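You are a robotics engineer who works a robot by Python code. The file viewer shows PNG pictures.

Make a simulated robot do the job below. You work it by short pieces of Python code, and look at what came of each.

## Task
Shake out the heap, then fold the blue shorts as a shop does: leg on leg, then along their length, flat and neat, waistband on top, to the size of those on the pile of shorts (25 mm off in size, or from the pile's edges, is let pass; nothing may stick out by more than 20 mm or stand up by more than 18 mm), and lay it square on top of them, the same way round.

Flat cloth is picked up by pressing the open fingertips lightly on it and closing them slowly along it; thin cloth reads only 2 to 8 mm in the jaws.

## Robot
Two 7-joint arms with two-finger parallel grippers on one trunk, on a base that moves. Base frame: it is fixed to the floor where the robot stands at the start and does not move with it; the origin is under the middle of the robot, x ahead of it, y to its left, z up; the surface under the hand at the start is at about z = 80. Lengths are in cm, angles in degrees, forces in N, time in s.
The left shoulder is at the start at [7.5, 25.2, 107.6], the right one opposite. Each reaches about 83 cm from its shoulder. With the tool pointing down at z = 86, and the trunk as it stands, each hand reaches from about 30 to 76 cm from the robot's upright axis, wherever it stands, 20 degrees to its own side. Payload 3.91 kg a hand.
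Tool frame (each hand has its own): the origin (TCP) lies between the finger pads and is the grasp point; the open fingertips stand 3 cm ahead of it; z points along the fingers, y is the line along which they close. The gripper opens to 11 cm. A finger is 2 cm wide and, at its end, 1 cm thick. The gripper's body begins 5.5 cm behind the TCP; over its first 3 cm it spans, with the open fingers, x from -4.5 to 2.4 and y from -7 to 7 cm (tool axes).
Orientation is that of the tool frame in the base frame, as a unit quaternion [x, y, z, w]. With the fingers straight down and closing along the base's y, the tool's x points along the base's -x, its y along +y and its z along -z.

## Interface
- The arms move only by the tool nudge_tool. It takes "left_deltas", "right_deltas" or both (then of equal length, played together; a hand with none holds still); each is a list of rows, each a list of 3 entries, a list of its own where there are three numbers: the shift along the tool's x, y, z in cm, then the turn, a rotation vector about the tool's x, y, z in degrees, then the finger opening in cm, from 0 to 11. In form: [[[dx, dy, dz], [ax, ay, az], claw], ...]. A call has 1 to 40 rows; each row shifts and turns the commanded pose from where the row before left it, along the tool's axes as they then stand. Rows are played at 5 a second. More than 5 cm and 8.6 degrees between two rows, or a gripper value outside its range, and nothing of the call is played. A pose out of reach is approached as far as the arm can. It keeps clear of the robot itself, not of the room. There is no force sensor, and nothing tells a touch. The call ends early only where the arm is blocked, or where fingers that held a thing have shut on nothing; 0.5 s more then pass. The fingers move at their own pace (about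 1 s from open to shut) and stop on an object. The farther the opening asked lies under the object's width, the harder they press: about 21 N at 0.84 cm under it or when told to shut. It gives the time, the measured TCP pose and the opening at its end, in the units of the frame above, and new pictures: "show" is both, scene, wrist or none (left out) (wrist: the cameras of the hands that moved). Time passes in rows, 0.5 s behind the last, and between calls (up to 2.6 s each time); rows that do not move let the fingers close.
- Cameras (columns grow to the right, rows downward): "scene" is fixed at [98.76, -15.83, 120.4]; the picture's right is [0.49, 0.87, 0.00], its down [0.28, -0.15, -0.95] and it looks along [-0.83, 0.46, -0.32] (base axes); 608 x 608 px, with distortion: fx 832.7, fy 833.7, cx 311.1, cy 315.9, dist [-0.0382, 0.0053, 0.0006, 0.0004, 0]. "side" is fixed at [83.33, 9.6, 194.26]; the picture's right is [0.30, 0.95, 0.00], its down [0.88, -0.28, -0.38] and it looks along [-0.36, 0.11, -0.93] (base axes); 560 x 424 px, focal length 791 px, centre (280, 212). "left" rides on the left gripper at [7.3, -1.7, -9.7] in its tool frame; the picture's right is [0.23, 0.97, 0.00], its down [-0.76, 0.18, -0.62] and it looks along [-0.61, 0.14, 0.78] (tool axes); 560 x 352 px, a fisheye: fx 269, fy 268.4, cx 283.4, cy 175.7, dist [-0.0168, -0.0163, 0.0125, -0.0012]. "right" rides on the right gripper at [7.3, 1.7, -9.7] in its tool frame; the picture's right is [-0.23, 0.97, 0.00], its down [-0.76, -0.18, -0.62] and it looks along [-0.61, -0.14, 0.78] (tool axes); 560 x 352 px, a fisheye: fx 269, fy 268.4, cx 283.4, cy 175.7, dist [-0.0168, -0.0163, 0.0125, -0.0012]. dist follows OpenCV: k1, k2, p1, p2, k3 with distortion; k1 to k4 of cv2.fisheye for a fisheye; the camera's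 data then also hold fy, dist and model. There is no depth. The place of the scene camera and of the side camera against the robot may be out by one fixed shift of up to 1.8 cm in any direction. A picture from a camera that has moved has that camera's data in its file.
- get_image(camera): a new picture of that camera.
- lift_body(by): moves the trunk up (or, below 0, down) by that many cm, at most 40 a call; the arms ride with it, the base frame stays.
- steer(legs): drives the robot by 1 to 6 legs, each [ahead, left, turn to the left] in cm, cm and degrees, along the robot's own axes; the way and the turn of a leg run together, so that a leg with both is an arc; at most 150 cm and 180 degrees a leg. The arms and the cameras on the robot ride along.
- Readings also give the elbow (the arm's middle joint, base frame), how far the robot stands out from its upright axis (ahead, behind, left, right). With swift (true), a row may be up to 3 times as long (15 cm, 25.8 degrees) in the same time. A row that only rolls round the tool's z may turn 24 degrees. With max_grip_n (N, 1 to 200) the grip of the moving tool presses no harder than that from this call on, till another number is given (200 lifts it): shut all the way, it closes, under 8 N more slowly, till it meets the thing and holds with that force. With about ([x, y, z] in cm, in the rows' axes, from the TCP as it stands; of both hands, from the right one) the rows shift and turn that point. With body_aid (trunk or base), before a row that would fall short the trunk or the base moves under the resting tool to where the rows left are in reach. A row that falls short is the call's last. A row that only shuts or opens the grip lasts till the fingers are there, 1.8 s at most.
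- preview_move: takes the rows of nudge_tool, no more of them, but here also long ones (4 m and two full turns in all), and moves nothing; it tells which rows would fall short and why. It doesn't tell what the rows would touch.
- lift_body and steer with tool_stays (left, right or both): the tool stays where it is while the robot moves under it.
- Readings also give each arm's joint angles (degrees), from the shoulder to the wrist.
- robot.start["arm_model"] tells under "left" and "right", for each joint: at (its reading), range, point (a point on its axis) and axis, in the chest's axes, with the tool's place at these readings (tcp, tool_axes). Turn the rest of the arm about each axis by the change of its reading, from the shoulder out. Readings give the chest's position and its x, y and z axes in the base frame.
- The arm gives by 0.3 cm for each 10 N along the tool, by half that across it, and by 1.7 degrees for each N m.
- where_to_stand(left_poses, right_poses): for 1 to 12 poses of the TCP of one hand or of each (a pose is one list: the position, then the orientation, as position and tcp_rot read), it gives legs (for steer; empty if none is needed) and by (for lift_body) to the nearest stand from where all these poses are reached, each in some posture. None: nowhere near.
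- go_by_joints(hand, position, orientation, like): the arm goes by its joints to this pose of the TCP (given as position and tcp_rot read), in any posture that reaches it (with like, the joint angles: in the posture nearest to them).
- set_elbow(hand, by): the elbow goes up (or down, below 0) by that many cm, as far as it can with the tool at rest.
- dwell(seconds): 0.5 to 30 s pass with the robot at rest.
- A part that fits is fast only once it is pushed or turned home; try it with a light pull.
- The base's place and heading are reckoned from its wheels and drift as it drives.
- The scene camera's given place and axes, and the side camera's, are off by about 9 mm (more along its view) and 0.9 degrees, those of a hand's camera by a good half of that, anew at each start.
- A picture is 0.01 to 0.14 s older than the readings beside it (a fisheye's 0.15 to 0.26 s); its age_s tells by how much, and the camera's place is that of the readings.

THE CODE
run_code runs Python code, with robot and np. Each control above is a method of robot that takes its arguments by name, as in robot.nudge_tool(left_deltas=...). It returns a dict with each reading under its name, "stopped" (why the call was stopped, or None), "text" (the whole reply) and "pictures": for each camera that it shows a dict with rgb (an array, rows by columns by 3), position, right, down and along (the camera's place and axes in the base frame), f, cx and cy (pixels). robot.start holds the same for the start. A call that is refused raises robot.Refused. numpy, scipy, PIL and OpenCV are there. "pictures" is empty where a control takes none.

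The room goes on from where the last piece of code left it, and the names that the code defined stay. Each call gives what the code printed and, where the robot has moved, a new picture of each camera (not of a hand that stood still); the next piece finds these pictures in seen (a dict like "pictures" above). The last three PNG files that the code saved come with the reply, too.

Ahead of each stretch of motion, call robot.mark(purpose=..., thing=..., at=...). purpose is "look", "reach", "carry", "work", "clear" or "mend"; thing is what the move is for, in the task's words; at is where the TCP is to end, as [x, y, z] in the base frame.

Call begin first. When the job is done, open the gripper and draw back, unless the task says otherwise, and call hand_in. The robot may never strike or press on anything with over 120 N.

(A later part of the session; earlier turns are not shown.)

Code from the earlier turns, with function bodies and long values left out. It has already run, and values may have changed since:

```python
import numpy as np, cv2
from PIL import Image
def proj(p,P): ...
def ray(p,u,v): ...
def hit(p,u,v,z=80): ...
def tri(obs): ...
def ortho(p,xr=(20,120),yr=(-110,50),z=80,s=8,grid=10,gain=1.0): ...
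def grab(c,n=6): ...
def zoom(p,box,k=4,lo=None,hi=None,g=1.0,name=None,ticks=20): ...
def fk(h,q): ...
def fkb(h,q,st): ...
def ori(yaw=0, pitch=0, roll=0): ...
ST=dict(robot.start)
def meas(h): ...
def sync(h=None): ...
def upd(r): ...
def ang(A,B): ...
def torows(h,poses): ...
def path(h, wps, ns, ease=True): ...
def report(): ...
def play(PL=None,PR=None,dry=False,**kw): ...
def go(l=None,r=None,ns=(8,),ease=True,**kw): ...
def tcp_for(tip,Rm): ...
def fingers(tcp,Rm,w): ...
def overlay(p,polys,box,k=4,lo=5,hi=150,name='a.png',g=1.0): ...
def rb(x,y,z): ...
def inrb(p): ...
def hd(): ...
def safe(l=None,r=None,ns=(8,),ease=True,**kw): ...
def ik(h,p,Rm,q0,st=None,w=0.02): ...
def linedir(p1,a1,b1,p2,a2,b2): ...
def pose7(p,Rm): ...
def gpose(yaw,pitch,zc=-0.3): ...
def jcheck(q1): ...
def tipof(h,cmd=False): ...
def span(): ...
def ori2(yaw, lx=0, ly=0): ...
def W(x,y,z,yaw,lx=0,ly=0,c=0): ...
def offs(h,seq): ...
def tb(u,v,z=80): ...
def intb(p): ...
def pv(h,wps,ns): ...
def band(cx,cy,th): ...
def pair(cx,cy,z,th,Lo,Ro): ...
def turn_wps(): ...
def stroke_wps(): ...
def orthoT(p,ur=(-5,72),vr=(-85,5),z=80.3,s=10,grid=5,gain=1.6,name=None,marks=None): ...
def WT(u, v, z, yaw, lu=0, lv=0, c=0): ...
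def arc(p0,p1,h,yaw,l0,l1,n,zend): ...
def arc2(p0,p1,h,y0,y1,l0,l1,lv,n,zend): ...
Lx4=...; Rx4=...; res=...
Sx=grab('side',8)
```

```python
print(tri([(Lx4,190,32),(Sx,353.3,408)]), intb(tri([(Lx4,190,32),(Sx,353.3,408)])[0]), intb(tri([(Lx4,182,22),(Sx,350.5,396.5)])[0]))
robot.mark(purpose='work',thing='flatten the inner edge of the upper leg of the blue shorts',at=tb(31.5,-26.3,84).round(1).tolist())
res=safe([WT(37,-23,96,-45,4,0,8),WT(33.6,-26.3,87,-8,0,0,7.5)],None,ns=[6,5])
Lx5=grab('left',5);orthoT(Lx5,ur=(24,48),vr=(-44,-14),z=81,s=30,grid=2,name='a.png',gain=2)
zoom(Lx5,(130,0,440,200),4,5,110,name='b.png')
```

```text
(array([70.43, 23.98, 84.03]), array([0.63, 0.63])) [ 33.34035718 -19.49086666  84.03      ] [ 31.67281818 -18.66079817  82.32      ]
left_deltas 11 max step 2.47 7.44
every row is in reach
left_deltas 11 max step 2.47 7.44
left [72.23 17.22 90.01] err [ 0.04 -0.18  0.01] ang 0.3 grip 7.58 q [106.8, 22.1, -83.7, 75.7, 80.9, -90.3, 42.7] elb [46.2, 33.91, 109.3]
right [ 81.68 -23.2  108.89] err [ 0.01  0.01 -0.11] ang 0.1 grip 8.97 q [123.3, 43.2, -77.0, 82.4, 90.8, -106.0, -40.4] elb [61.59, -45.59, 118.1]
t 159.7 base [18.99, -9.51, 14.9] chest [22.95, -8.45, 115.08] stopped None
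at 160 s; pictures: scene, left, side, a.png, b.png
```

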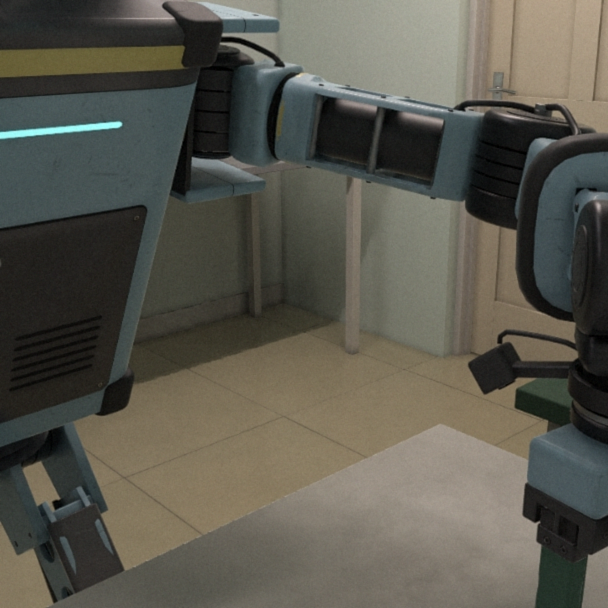

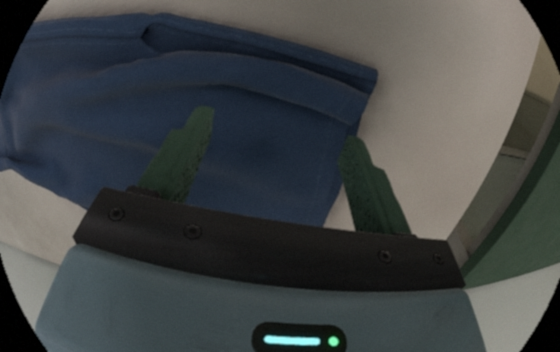

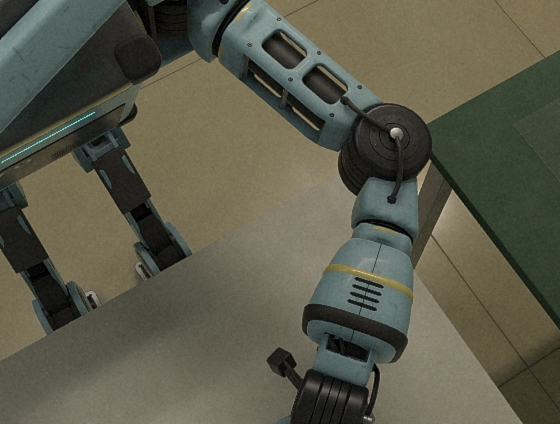

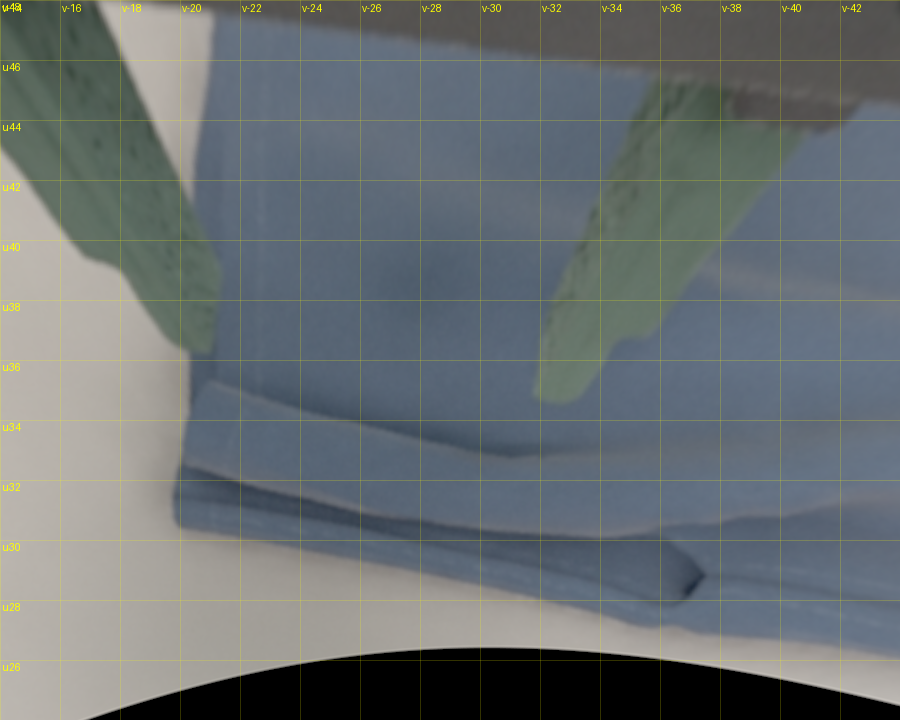

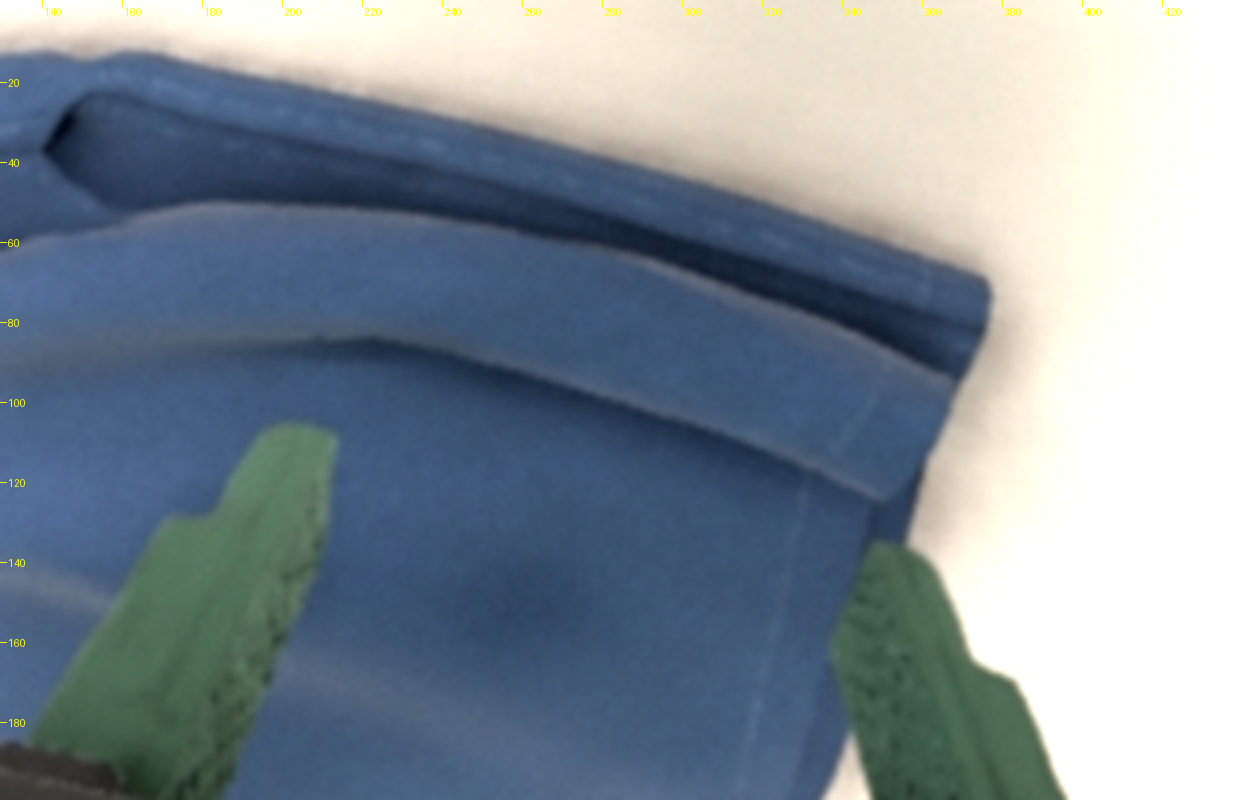

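```python
for n,a,b in(('ridge near',(190,32),(369,94)),('ridge far',(204,41),(350,124.5)),('lower corner',(182,22),(376,69)),('crotch',(153,128),(141,37))):
    X,e=tri([(Lx4,*a),(Lx5,*b)]);print(n,intb(X).round(1),e)
for uv in((290,62),(180,50),(280,98),(220,85)):print(uv,intb(hit(Lx5,*uv,83.2)).round(1))
```

```text
ridge near [ 32.4 -20.   81.1] [0.11 0.11]
ridge far [ 34.8 -21.   81.6] [0.27 0.27]
lower corner [ 30.6 -19.2  79.2] [0.22 0.22]
crotch [ 28.7 -36.8  81.6] [0.26 0.26]
(290, 62) [ 30.2 -26.4  83.2]
(180, 50) [ 29.6 -33.4  83.2]
(280, 98) [ 32.8 -26.8  83.2]
(220, 85) [ 32.1 -30.7  83.2]
at 160 s; pictures: none, as the robot has not moved
```

```python
robot.mark(purpose='work',thing='flatten the inner edge of the upper leg of the blue shorts',at=tb(30.4,-26.2,84).round(1).tolist())
res=safe([WT(35.7,-27,83,-14,0,0,7.5),WT(35.3,-27,81.5,-14,0,0,7.5),WT(31.5,-26.4,81.5,-12,0,0,7.5),WT(30.3,-26.2,80.8,-12,0,0,7.5)],None,ns=[2,1,4,2])
Lp=grab('left',1)
res=safe([WT(30.3,-26.2,84,-12,0,0,7.5),WT(32,-24,90,-25,0,0,8)],None,ns=[2,2])
Lx5=grab('left',5);orthoT(Lx5,ur=(24,48),vr=(-44,-14),z=81,s=30,grid=2,name='a.png',gain=2)
zoom(Lx5,(110,0,420,200),4,5,110,name='b.png');zoom(Lp,(110,0,420,200),4,5,110,name='c.png')
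```

```text
left_deltas 9 max step 2.38 3.0
every row is in reach
left_deltas 9 max step 2.38 3.0
left [69.01 16.7  83.71] err [ 0.06 -0.06 -0.09] ang 0.3 grip 7.28 q [101.5, 25.3, -87.9, 82.6, 77.4, -83.9, 43.3] elb [44.6, 35.3, 106.51]
right [ 81.69 -23.21 108.86] err [ 0.02  0.   -0.14] ang 0.1 grip 8.97 q [123.0, 43.2, -77.1, 82.4, 90.7, -105.9, -40.4] elb [61.59, -45.59, 118.1]
t 162.3 base [18.99, -9.51, 14.9] chest [22.94, -8.42, 115.24] stopped None
left_deltas 4 max step 3.54 6.5
every row is in reach
left_deltas 4 max step 3.54 6.5
left [70.17 19.17 92.98] err [ 0.05 -0.12 -0.02] ang 0.1 grip 8.05 q [109.0, 27.4, -83.0, 82.5, 83.2, -92.8, 27.4] elb [44.6, 36.5, 110.8]
right [ 81.7  -23.21 108.86] err [ 0.03  0.   -0.14] ang 0.1 grip 8.97 q [123.0, 43.2, -77.1, 82.4, 90.7, -105.9, -40.4] elb [61.59, -45.59, 118.1]
t 163.7 base [18.99, -9.51, 14.9] chest [22.94, -8.42, 115.24] stopped None
at 164 s; pictures: scene, left, side, a.png, b.png, c.png
```

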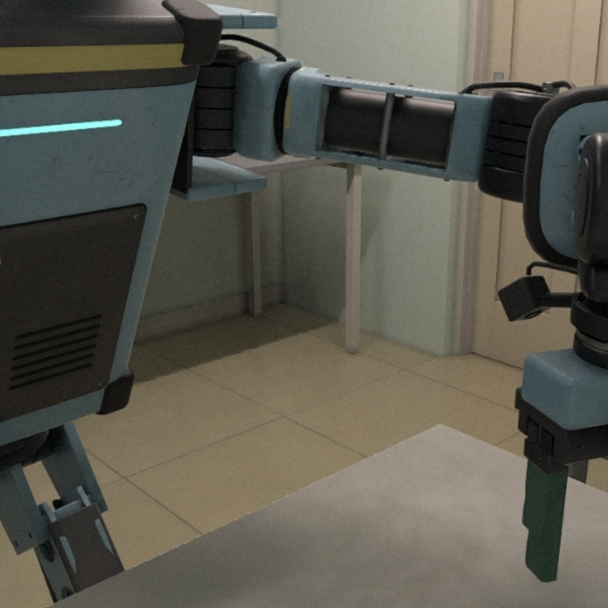

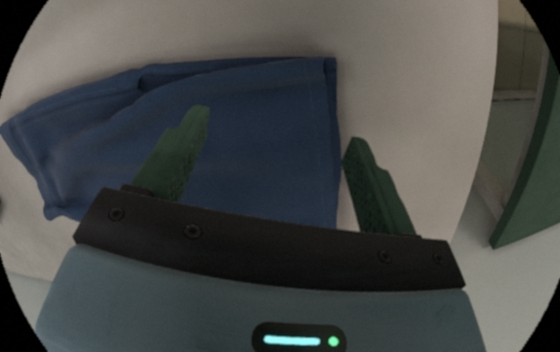

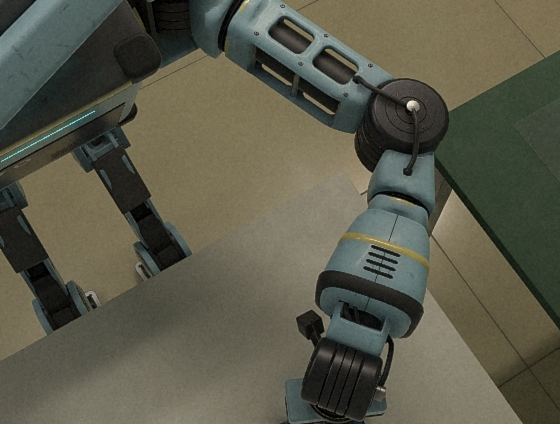

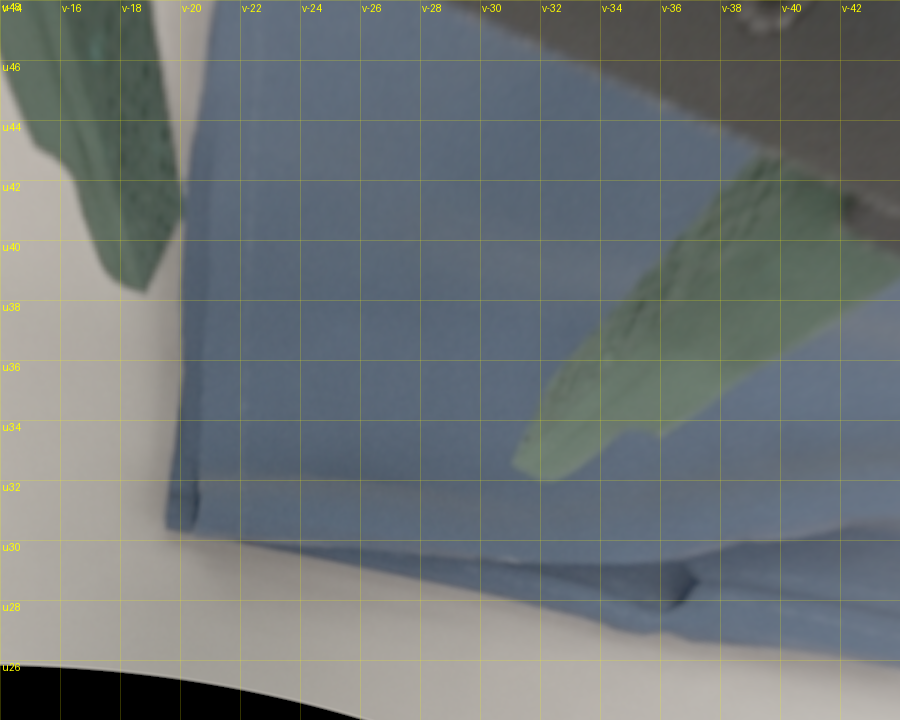

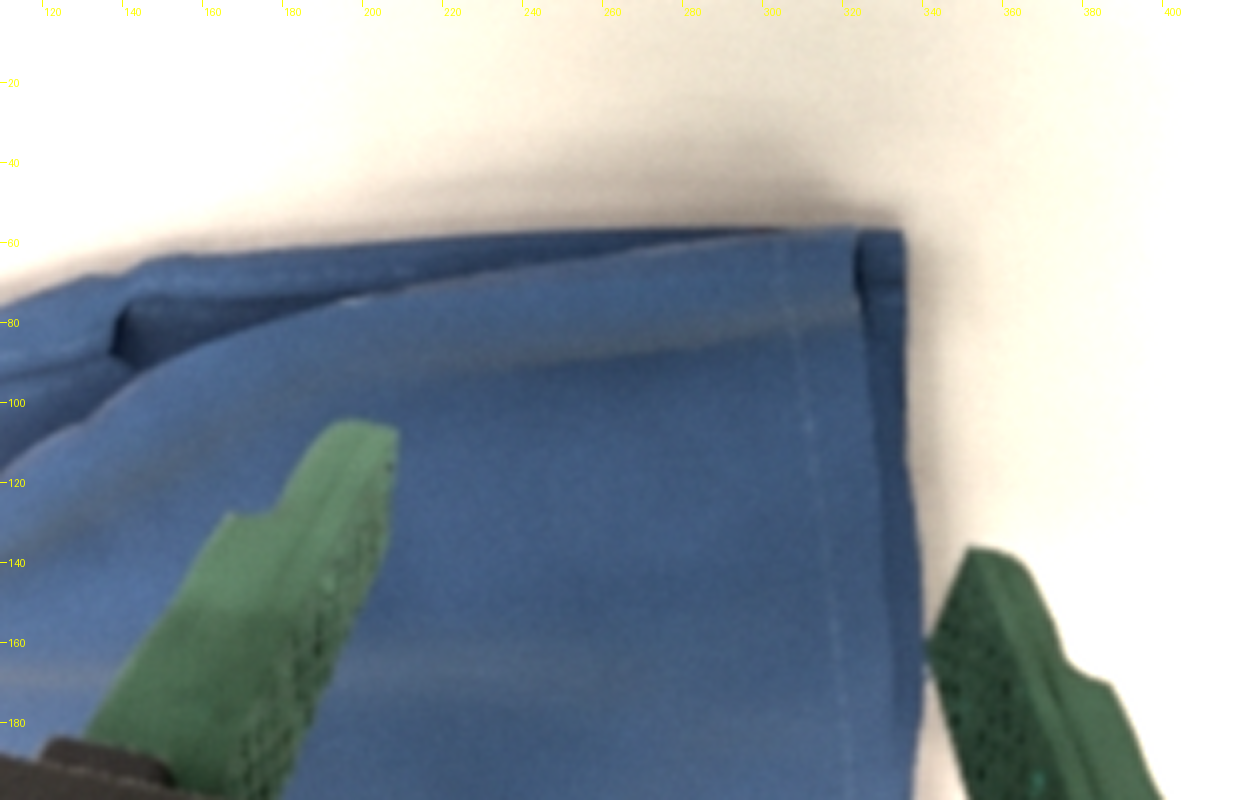

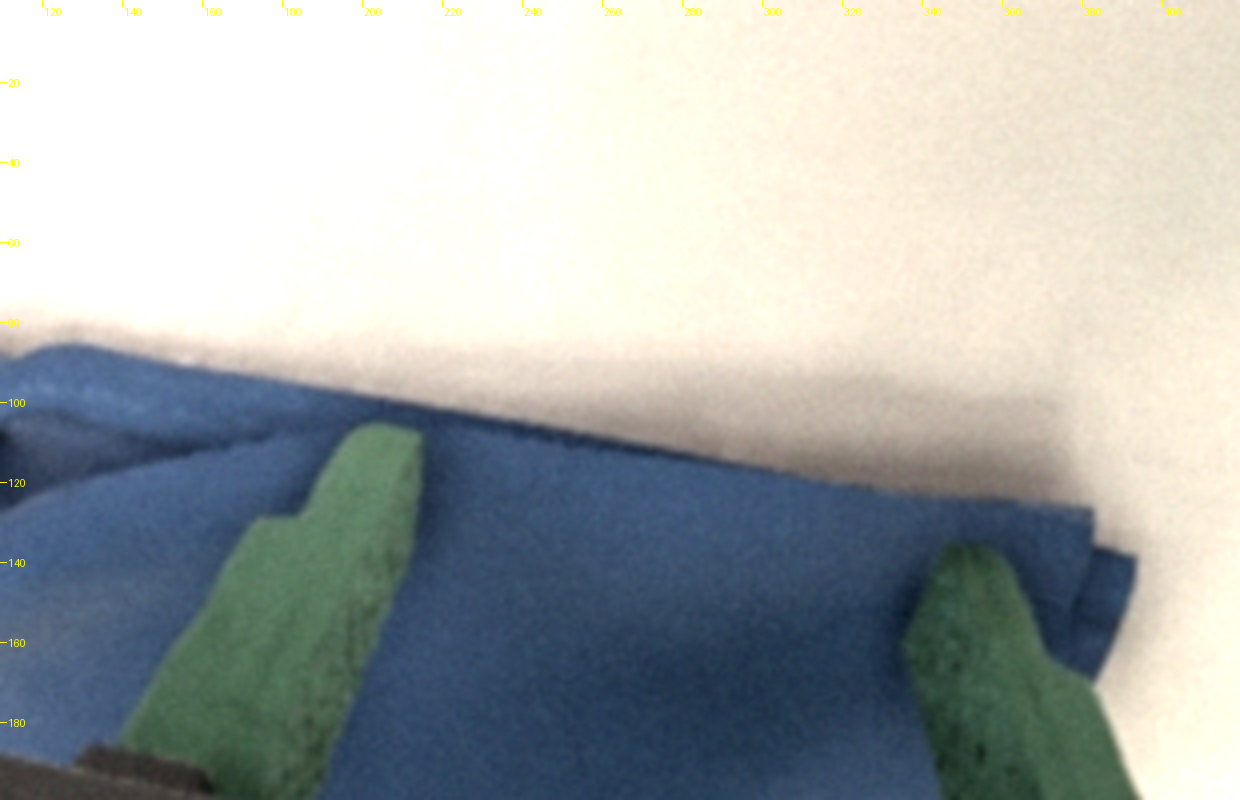

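```python
robot.mark(purpose='reach',thing='waistband of the blue shorts',at=tb(33,-63.7,83.4).round(1).tolist())
r=robot.steer(legs=[[0,0,23]],tool_stays='right');upd(r);sync();report();print(intb(ST['robot x, y, heading']),intb(tipof('left')),intb(tipof('right')))
TH=85.0;E1=np.array([np.cos(np.radians(TH)),np.sin(np.radians(TH))]);E2=np.array([E1[1],-E1[0]]);O0=np.array([24.4,-65.2])
def sl(l,w): return O0+l*E1+w*E2
def WS(l,w,z,lu=0,lv=0,c=0,yaw=-5):
    q=sl(l,w);return WT(q[0],q[1],z,yaw,lu,lv,c)
parkL=WT(17,-8,110,-35,8,-8,9)
preR=WS(1.8,8.8,87,0,6,5.8)
foldR=[WS(5.5,8.8,81,0,15),WS(9,8.8,89,3,12),WS(18,8.8,96,6,10),WS(27,8.8,98,10,10),WS(36,8.8,94.5,15,12),WS(44,8.8,87.5,18,14),WS(48.2,8.8,83,20,15)]
_=play(path('left',[parkL],[12])+[parkL]*26,path('right',[preR]+foldR,[12,2,4,4,4,4,4,4]),dry=True)
```

```text
left [55.4  36.53 92.96] err [0. 0. 0.] ang 0.0 grip 8.05 q [108.6, 27.4, -83.2, 82.4, 83.1, -92.5, 27.4] elb [25.19, 42.9, 110.99]
right [ 81.56 -23.99 108.81] err [0. 0. 0.] ang 0.0 grip 8.97 q [120.4, 82.2, -71.7, 104.8, 94.2, -109.9, -33.7] elb [64.2, -47.6, 116.11]
t 167.3 base [18.89, -9.77, 37.3] chest [22.14, -6.97, 115.43] stopped None
[-24.39610234 -40.9835478   37.3       ] [21.46429603 -3.92286835 89.96      ] [ 33.72259857 -68.75155884 105.81413328]
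left_deltas 38 max step 2.26 2.85
right_deltas 38 max step 3.9 7.21
every row is in reach
at 167 s; pictures: scene, right, left, side
```

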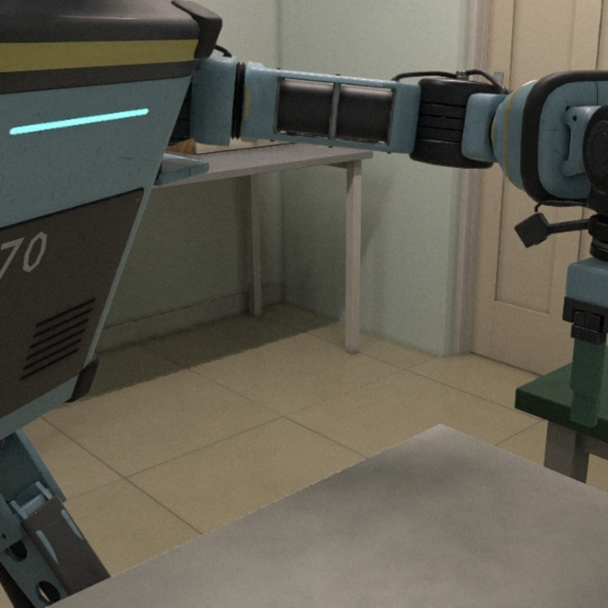

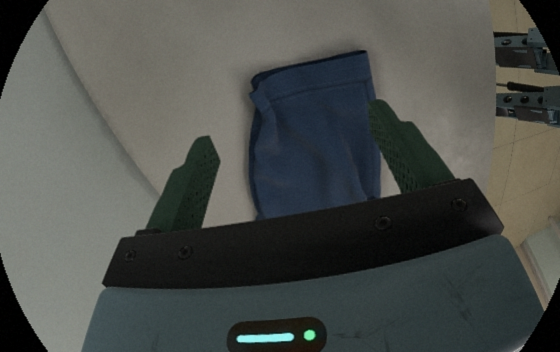

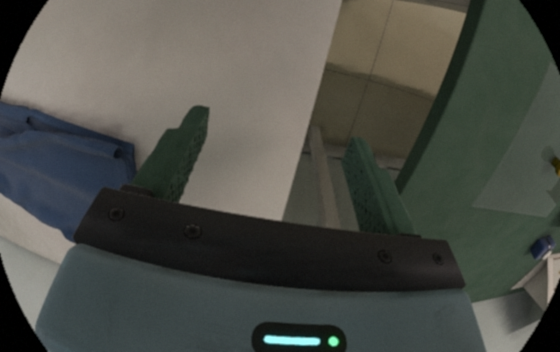

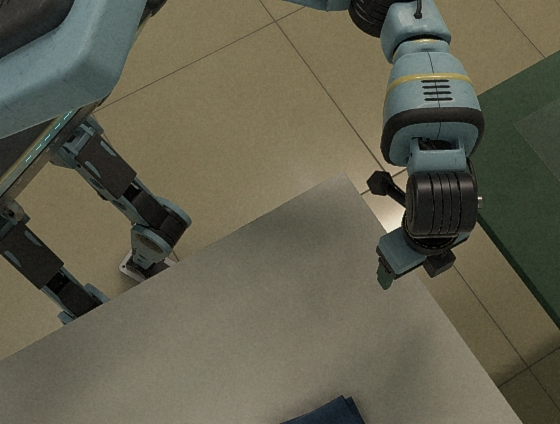

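```python
import inspect
report()
print(parkL, preR)
```

```text
left [55.4  36.53 92.96] err [0. 0. 0.] ang 0.0 grip 8.05 q [108.6, 27.4, -83.2, 82.4, 83.1, -92.5, 27.4] elb [25.19, 42.9, 110.99]
right [ 81.56 -23.99 108.81] err [0. 0. 0.] ang 0.0 grip 8.97 q [120.4, 82.2, -71.7, 104.8, 94.2, -109.9, -33.7] elb [64.2, -47.6, 116.11]
t 167.3 base [18.89, -9.77, 37.3] chest [22.14, -6.97, 115.43] stopped None
(array([ 51.45190655,  31.87874984, 112.94170325]), array([[-0.90967696,  0.38069616,  0.16600682],
       [ 0.36764312,  0.92407246, -0.10454007],
       [-0.19320033, -0.03406643, -0.98056775]]), 9) (array([ 80.38237363, -19.902104  ,  89.98356569]), array([[-0.99064206, -0.13450652, -0.02315812],
       [-0.13618116,  0.9854262 ,  0.10193086],
       [ 0.00911026,  0.1041307 , -0.9945219 ]]), 5.8)
at 167 s; pictures: none, as the robot has not moved
```

```python
pS=grab('side',6);pR=grab('right',6);pL=grab('left',6);pC=grab('scene',3)
a=Image.new('RGB',(1168,960))
a.paste(Image.fromarray(pS['rgb']),(0,0));a.paste(Image.fromarray(pC['rgb']),(560,0));a.paste(Image.fromarray(pL['rgb']),(0,608));a.paste(Image.fromarray(pR['rgb']),(560,608));a.save('all.png')
outline=[(24.4,-65.2),(26.7,-38),(30.3,-19.5),(56,-21.6),(42,-66),(24.4,-65.2)]
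orthoT(pR,ur=(5,72),vr=(-125,-5),s=8,name='oR.png',marks=[outline])
orthoT(pS,ur=(5,72),vr=(-85,-5),s=10,name='oS.png',marks=[outline]);
```

```text
at 167 s; pictures: all.png, oR.png, oS.png
```

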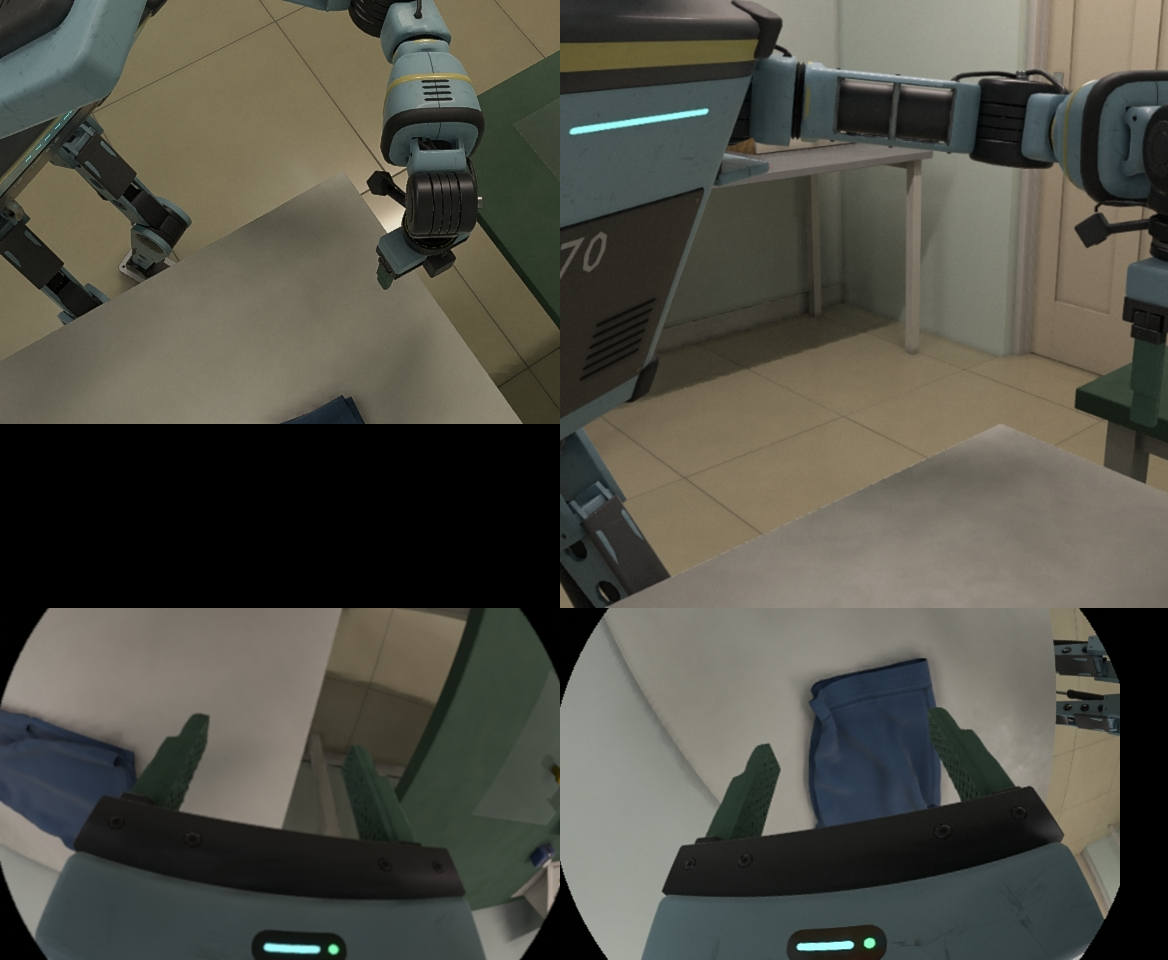

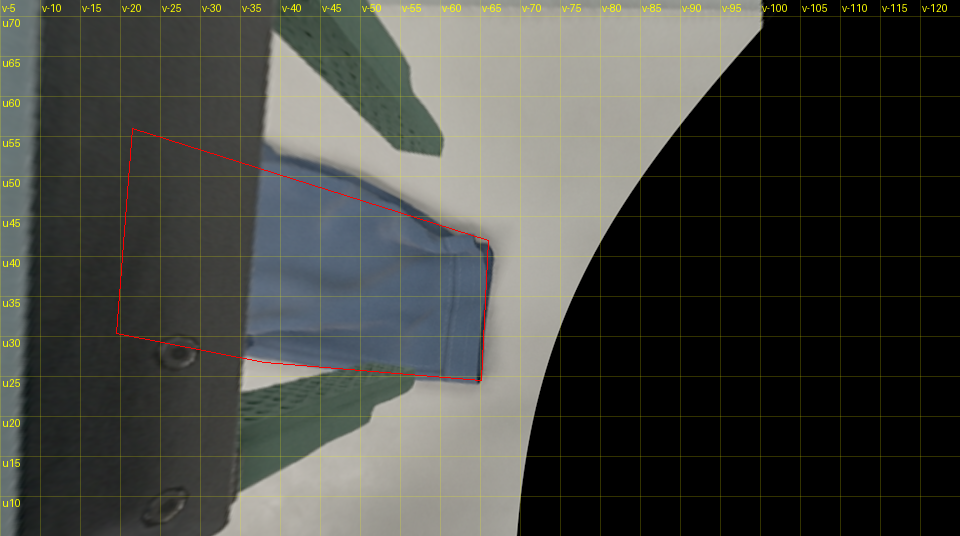

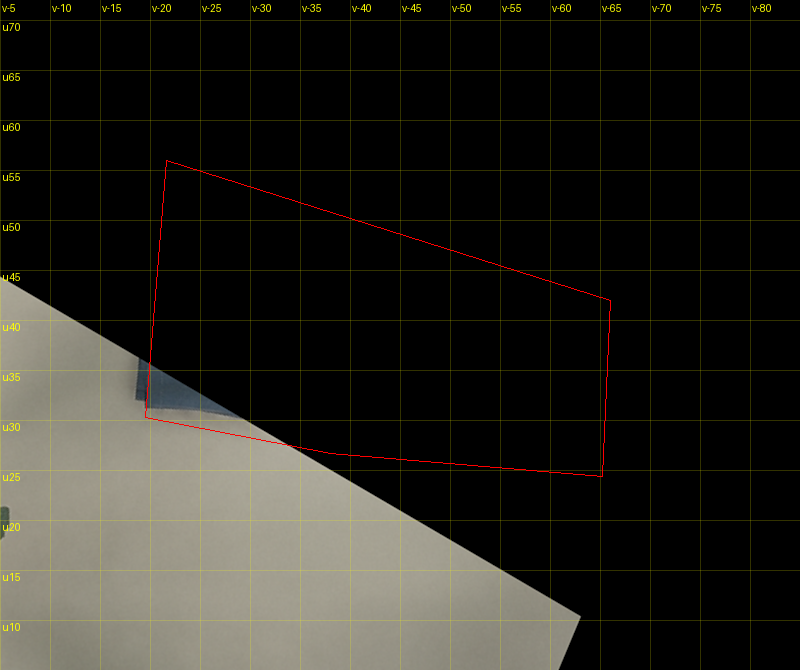

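```python
robot.mark(purpose='reach',thing='waistband of the blue shorts',at=[float(x) for x in preR[0]])
r=safe(l=[parkL],r=[preR],ns=(12,))
pR=grab('right',6);pL=grab('left',6)
orthoT(pR,ur=(15,55),vr=(-80,-40),s=20,grid=2,name='oR.png',marks=[outline],z=80.6)
orthoT(pL,ur=(5,72),vr=(-85,-5),s=10,name='oL.png',marks=[outline]);
```

```text
left_deltas 12 max step 2.26 2.85
right_deltas 12 max step 2.09 7.21
every row is in reach
left_deltas 12 max step 2.26 2.85
right_deltas 12 max step 2.09 7.21
left [ 51.44  31.91 112.91] err [-0.01  0.03 -0.03] ang 0.1 grip 8.96 q [122.4, 32.7, -69.3, 95.0, 99.1, -102.3, 5.9] elb [22.21, 44.3, 118.9]
right [ 80.37 -19.91  89.99] err [-0.01 -0.01  0.01] ang 0.3 grip 5.78 q [98.4, 82.4, -80.6, 107.8, 89.4, -78.3, 54.3] elb [64.22, -47.6, 112.79]
t 170.1 base [18.89, -9.77, 37.2] chest [22.13, -6.98, 115.43] stopped None
at 170 s; pictures: scene, right, left, side, oR.png, oL.png
```

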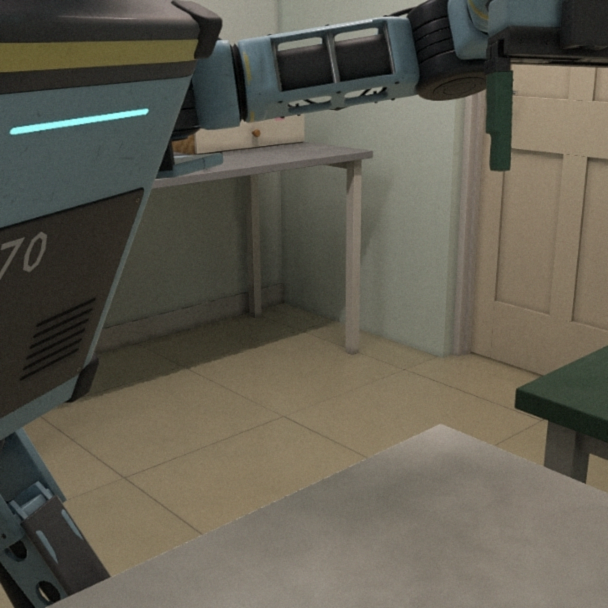

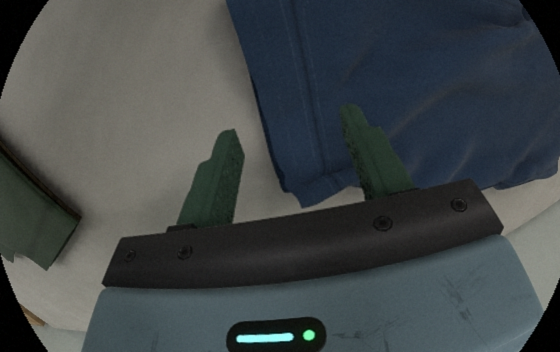

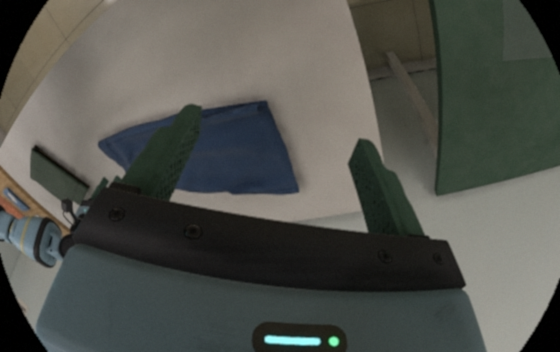

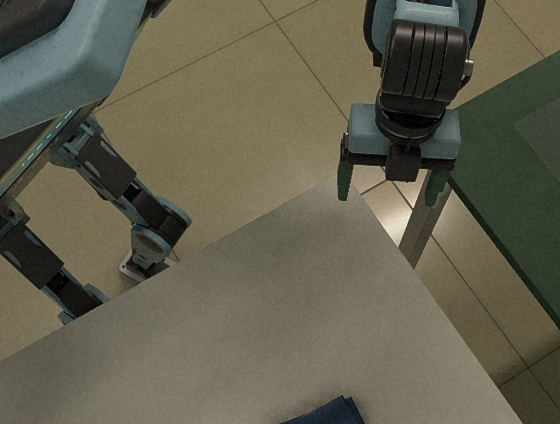

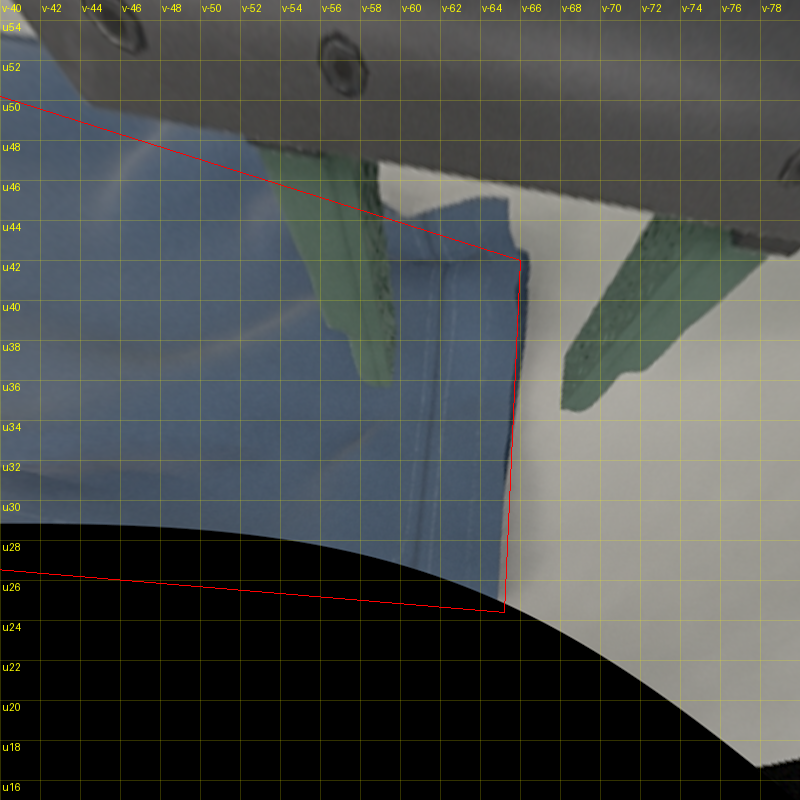

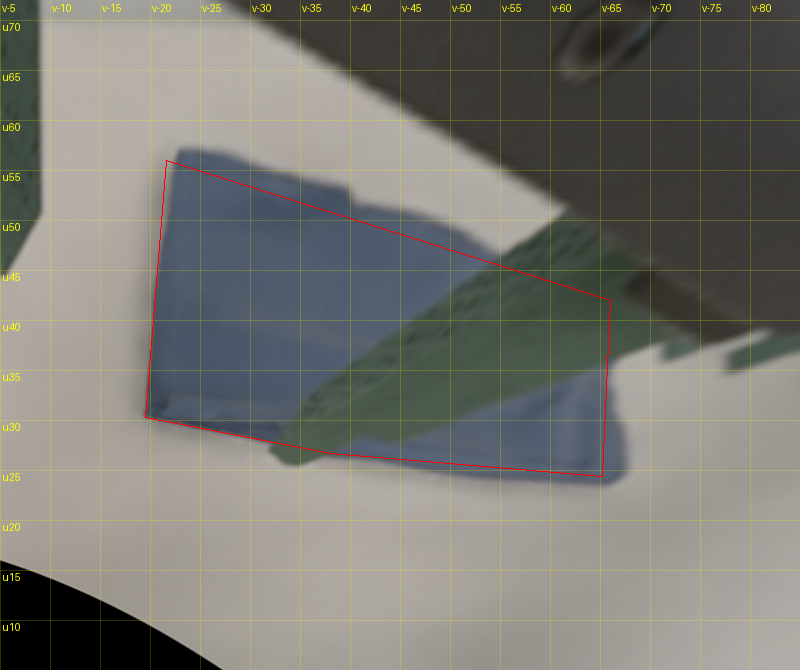

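```python
zoom(pR,(220,60,420,230),k=5,lo=10,hi=140,name='z1.png')
print(intb(pR['position']))
zoom(pL,(20,80,320,220),k=3,lo=10,hi=170,name='z2.png');
```

```text
[ 26.24154128 -63.19419048  99.88      ]
at 170 s; pictures: z1.png, z2.png
```

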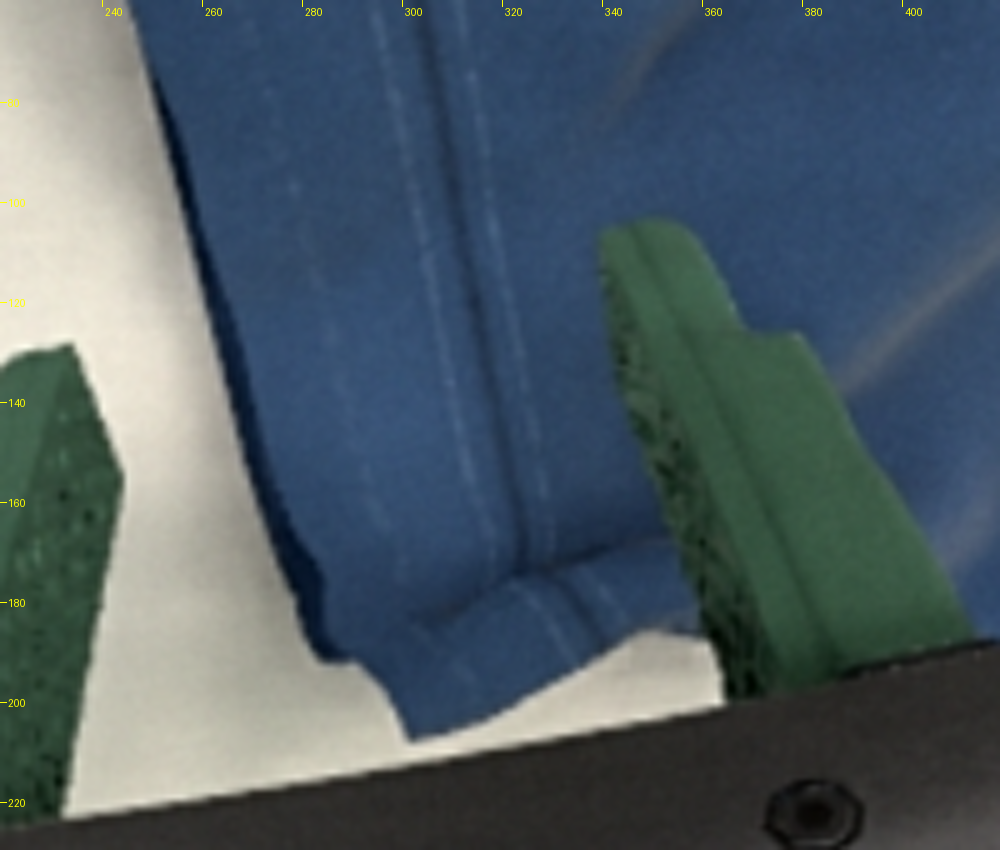

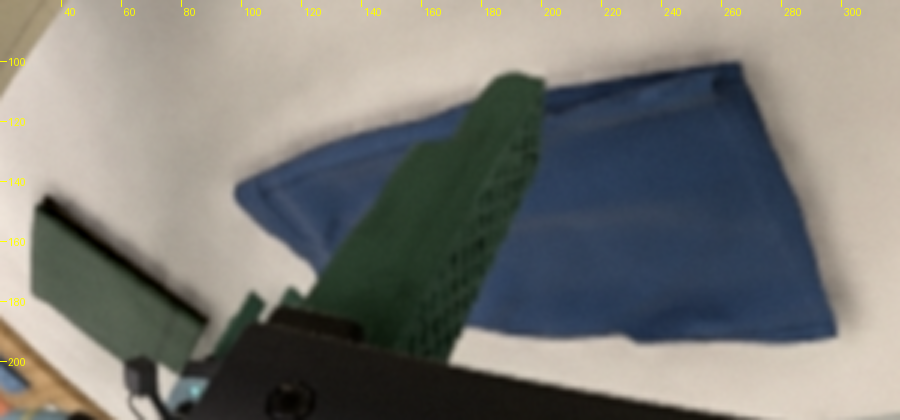

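```python
robot.mark(purpose='work',thing='standing waist corner of the blue shorts',at=[float(x) for x in WT(45,-66.6,80.7,-5,0,6,5.8)[0]])
w=[WT(38,-66.3,81.3,-5,0,6,5.8),WT(41.5,-66.5,80.9,-5,0,6,5.8),WT(45,-66.7,80.6,-5,0,6,5.8),WT(45.5,-66.5,84.5,-5,0,6,5.8),WT(34.5,-63.5,85,-5,0,6,5.8)]
r=safe(r=w,ns=(5,3,3,3,5))
pR=grab('right',6)
zoom(pR,(200,40,440,230),k=4,lo=10,hi=140,name='z1.png')
orthoT(pR,ur=(20,55),vr=(-75,-45),s=20,grid=2,name='oR.png',marks=[outline],z=80.6);
```

```text
right_deltas 19 max step 3.21 0.0
every row is in reach
right_deltas 19 max step 3.21 0.0
left [ 51.45  31.9  112.91] err [-0.    0.02 -0.03] ang 0.3 grip 8.96 q [122.4, 32.7, -69.3, 94.9, 99.2, -102.4, 6.0] elb [22.21, 44.3, 118.9]
right [ 81.37 -19.02  88.01] err [-0.01 -0.04  0.03] ang 0.2 grip 5.78 q [99.3, 79.6, -84.2, 104.5, 88.4, -75.9, 53.6] elb [65.1, -46.41, 112.31]
t 174.3 base [18.89, -9.77, 37.2] chest [22.14, -6.97, 115.42] stopped None
at 174 s; pictures: scene, right, side, z1.png, oR.png
```

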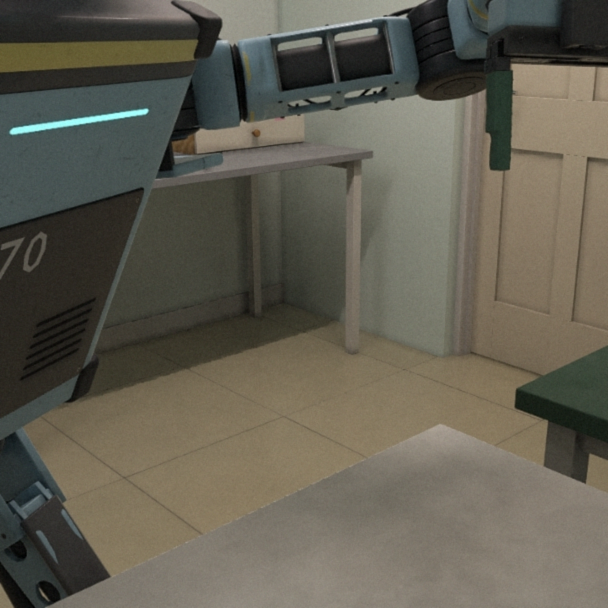

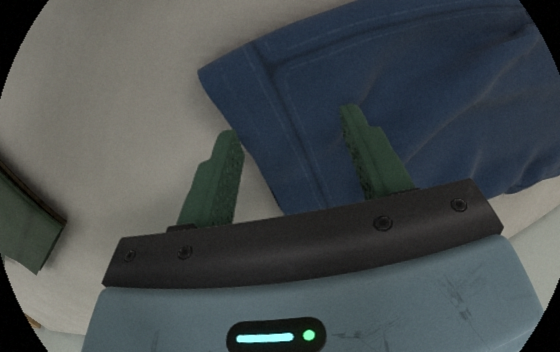

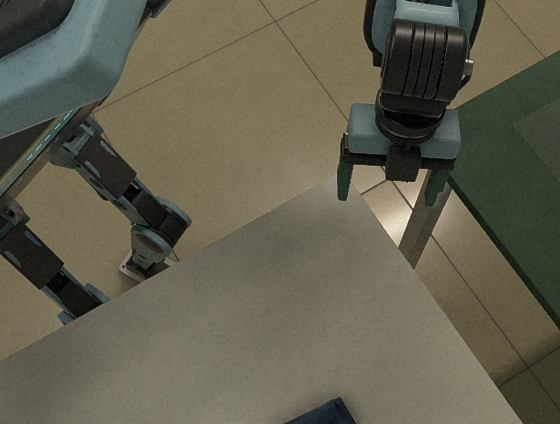

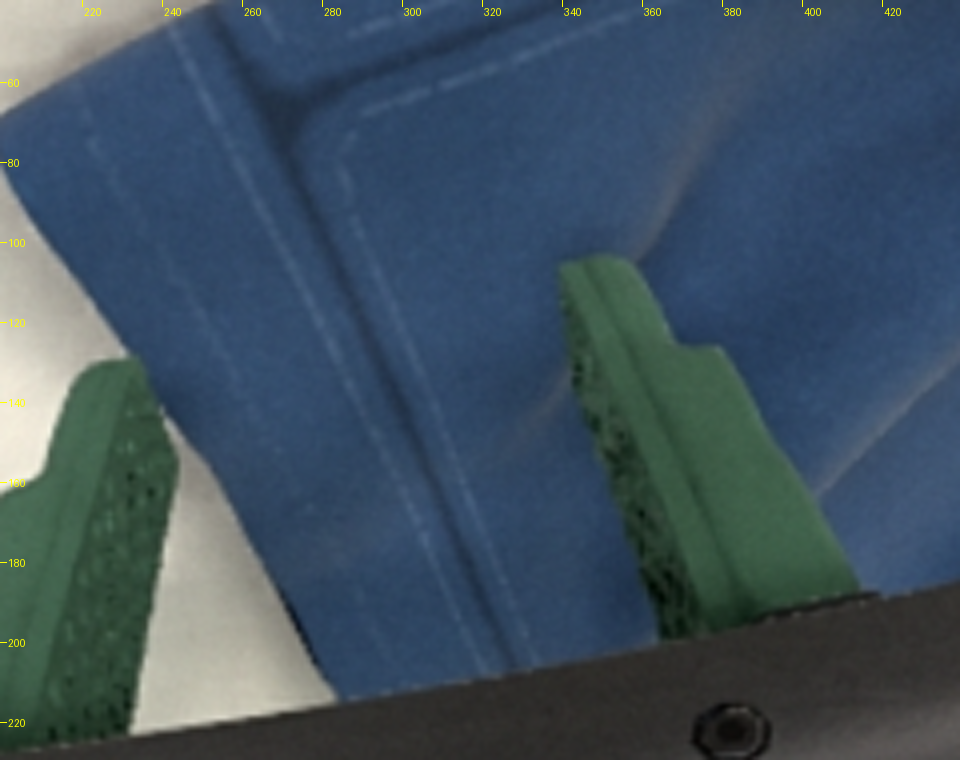

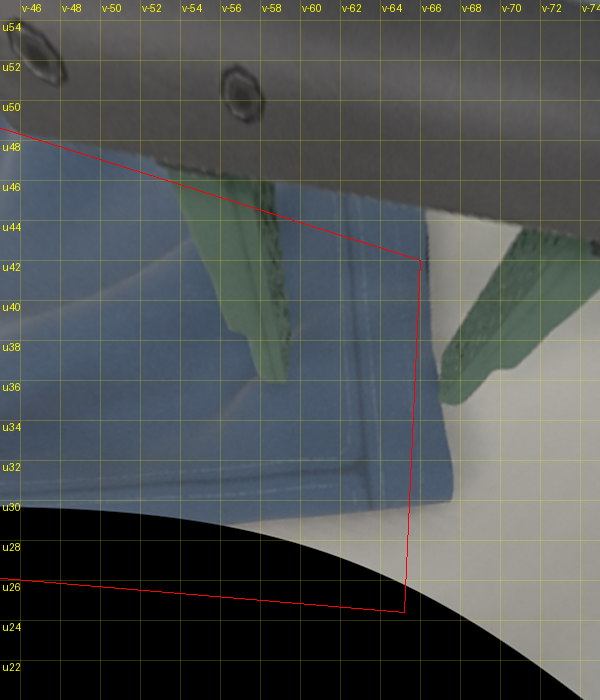

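```python
pL=grab('left',6);pS=grab('side',4)
orthoT(pL,ur=(15,72),vr=(-80,-10),s=13,name='oL.png',marks=[outline])
zoom(pL,(20,80,320,220),k=3.5,lo=10,hi=170,name='z2.png')
zoom(pR,(160,0,560,240),k=2.8,lo=10,hi=140,name='z1.png');
```

```text
at 174 s; pictures: oL.png, z2.png, z1.png
```

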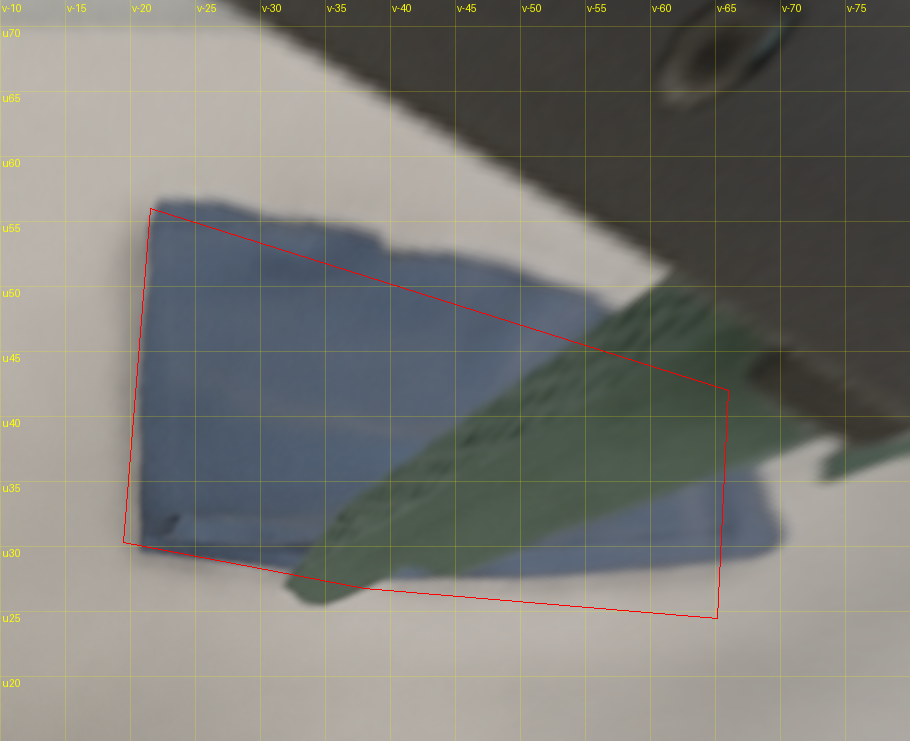

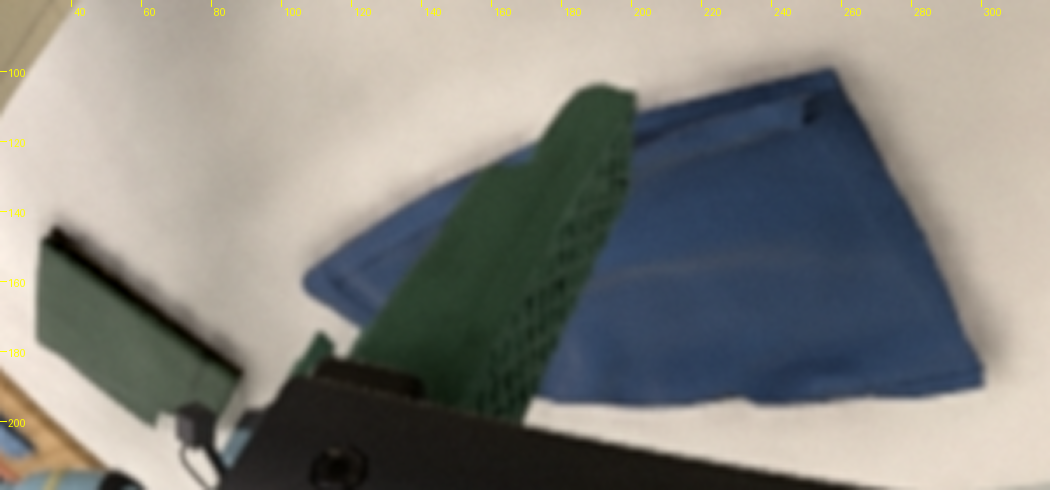

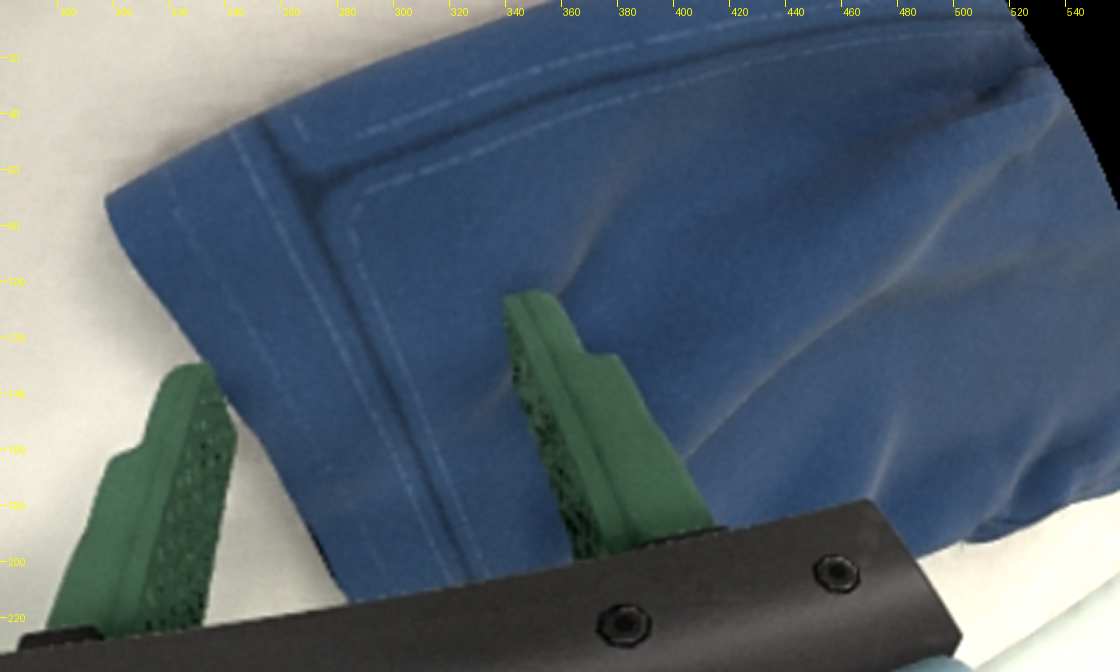

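```python
pS=grab('side',10);pL=grab('left',12)
zoom(pS,(260,380,380,424),k=9,lo=0,hi=90,name='z1.png')
zoom(pL,(180,90,310,200),k=8,lo=15,hi=110,name='z2.png')
print(intb(pL['position']))
orthoT(pR,ur=(20,60),vr=(-75,-20),s=18,grid=5,name='oR.png',z=80.8,gain=1.3);
```

```text
[  8.41654607  -3.53245697 121.12      ]
at 174 s; pictures: z1.png, z2.png, oR.png
```

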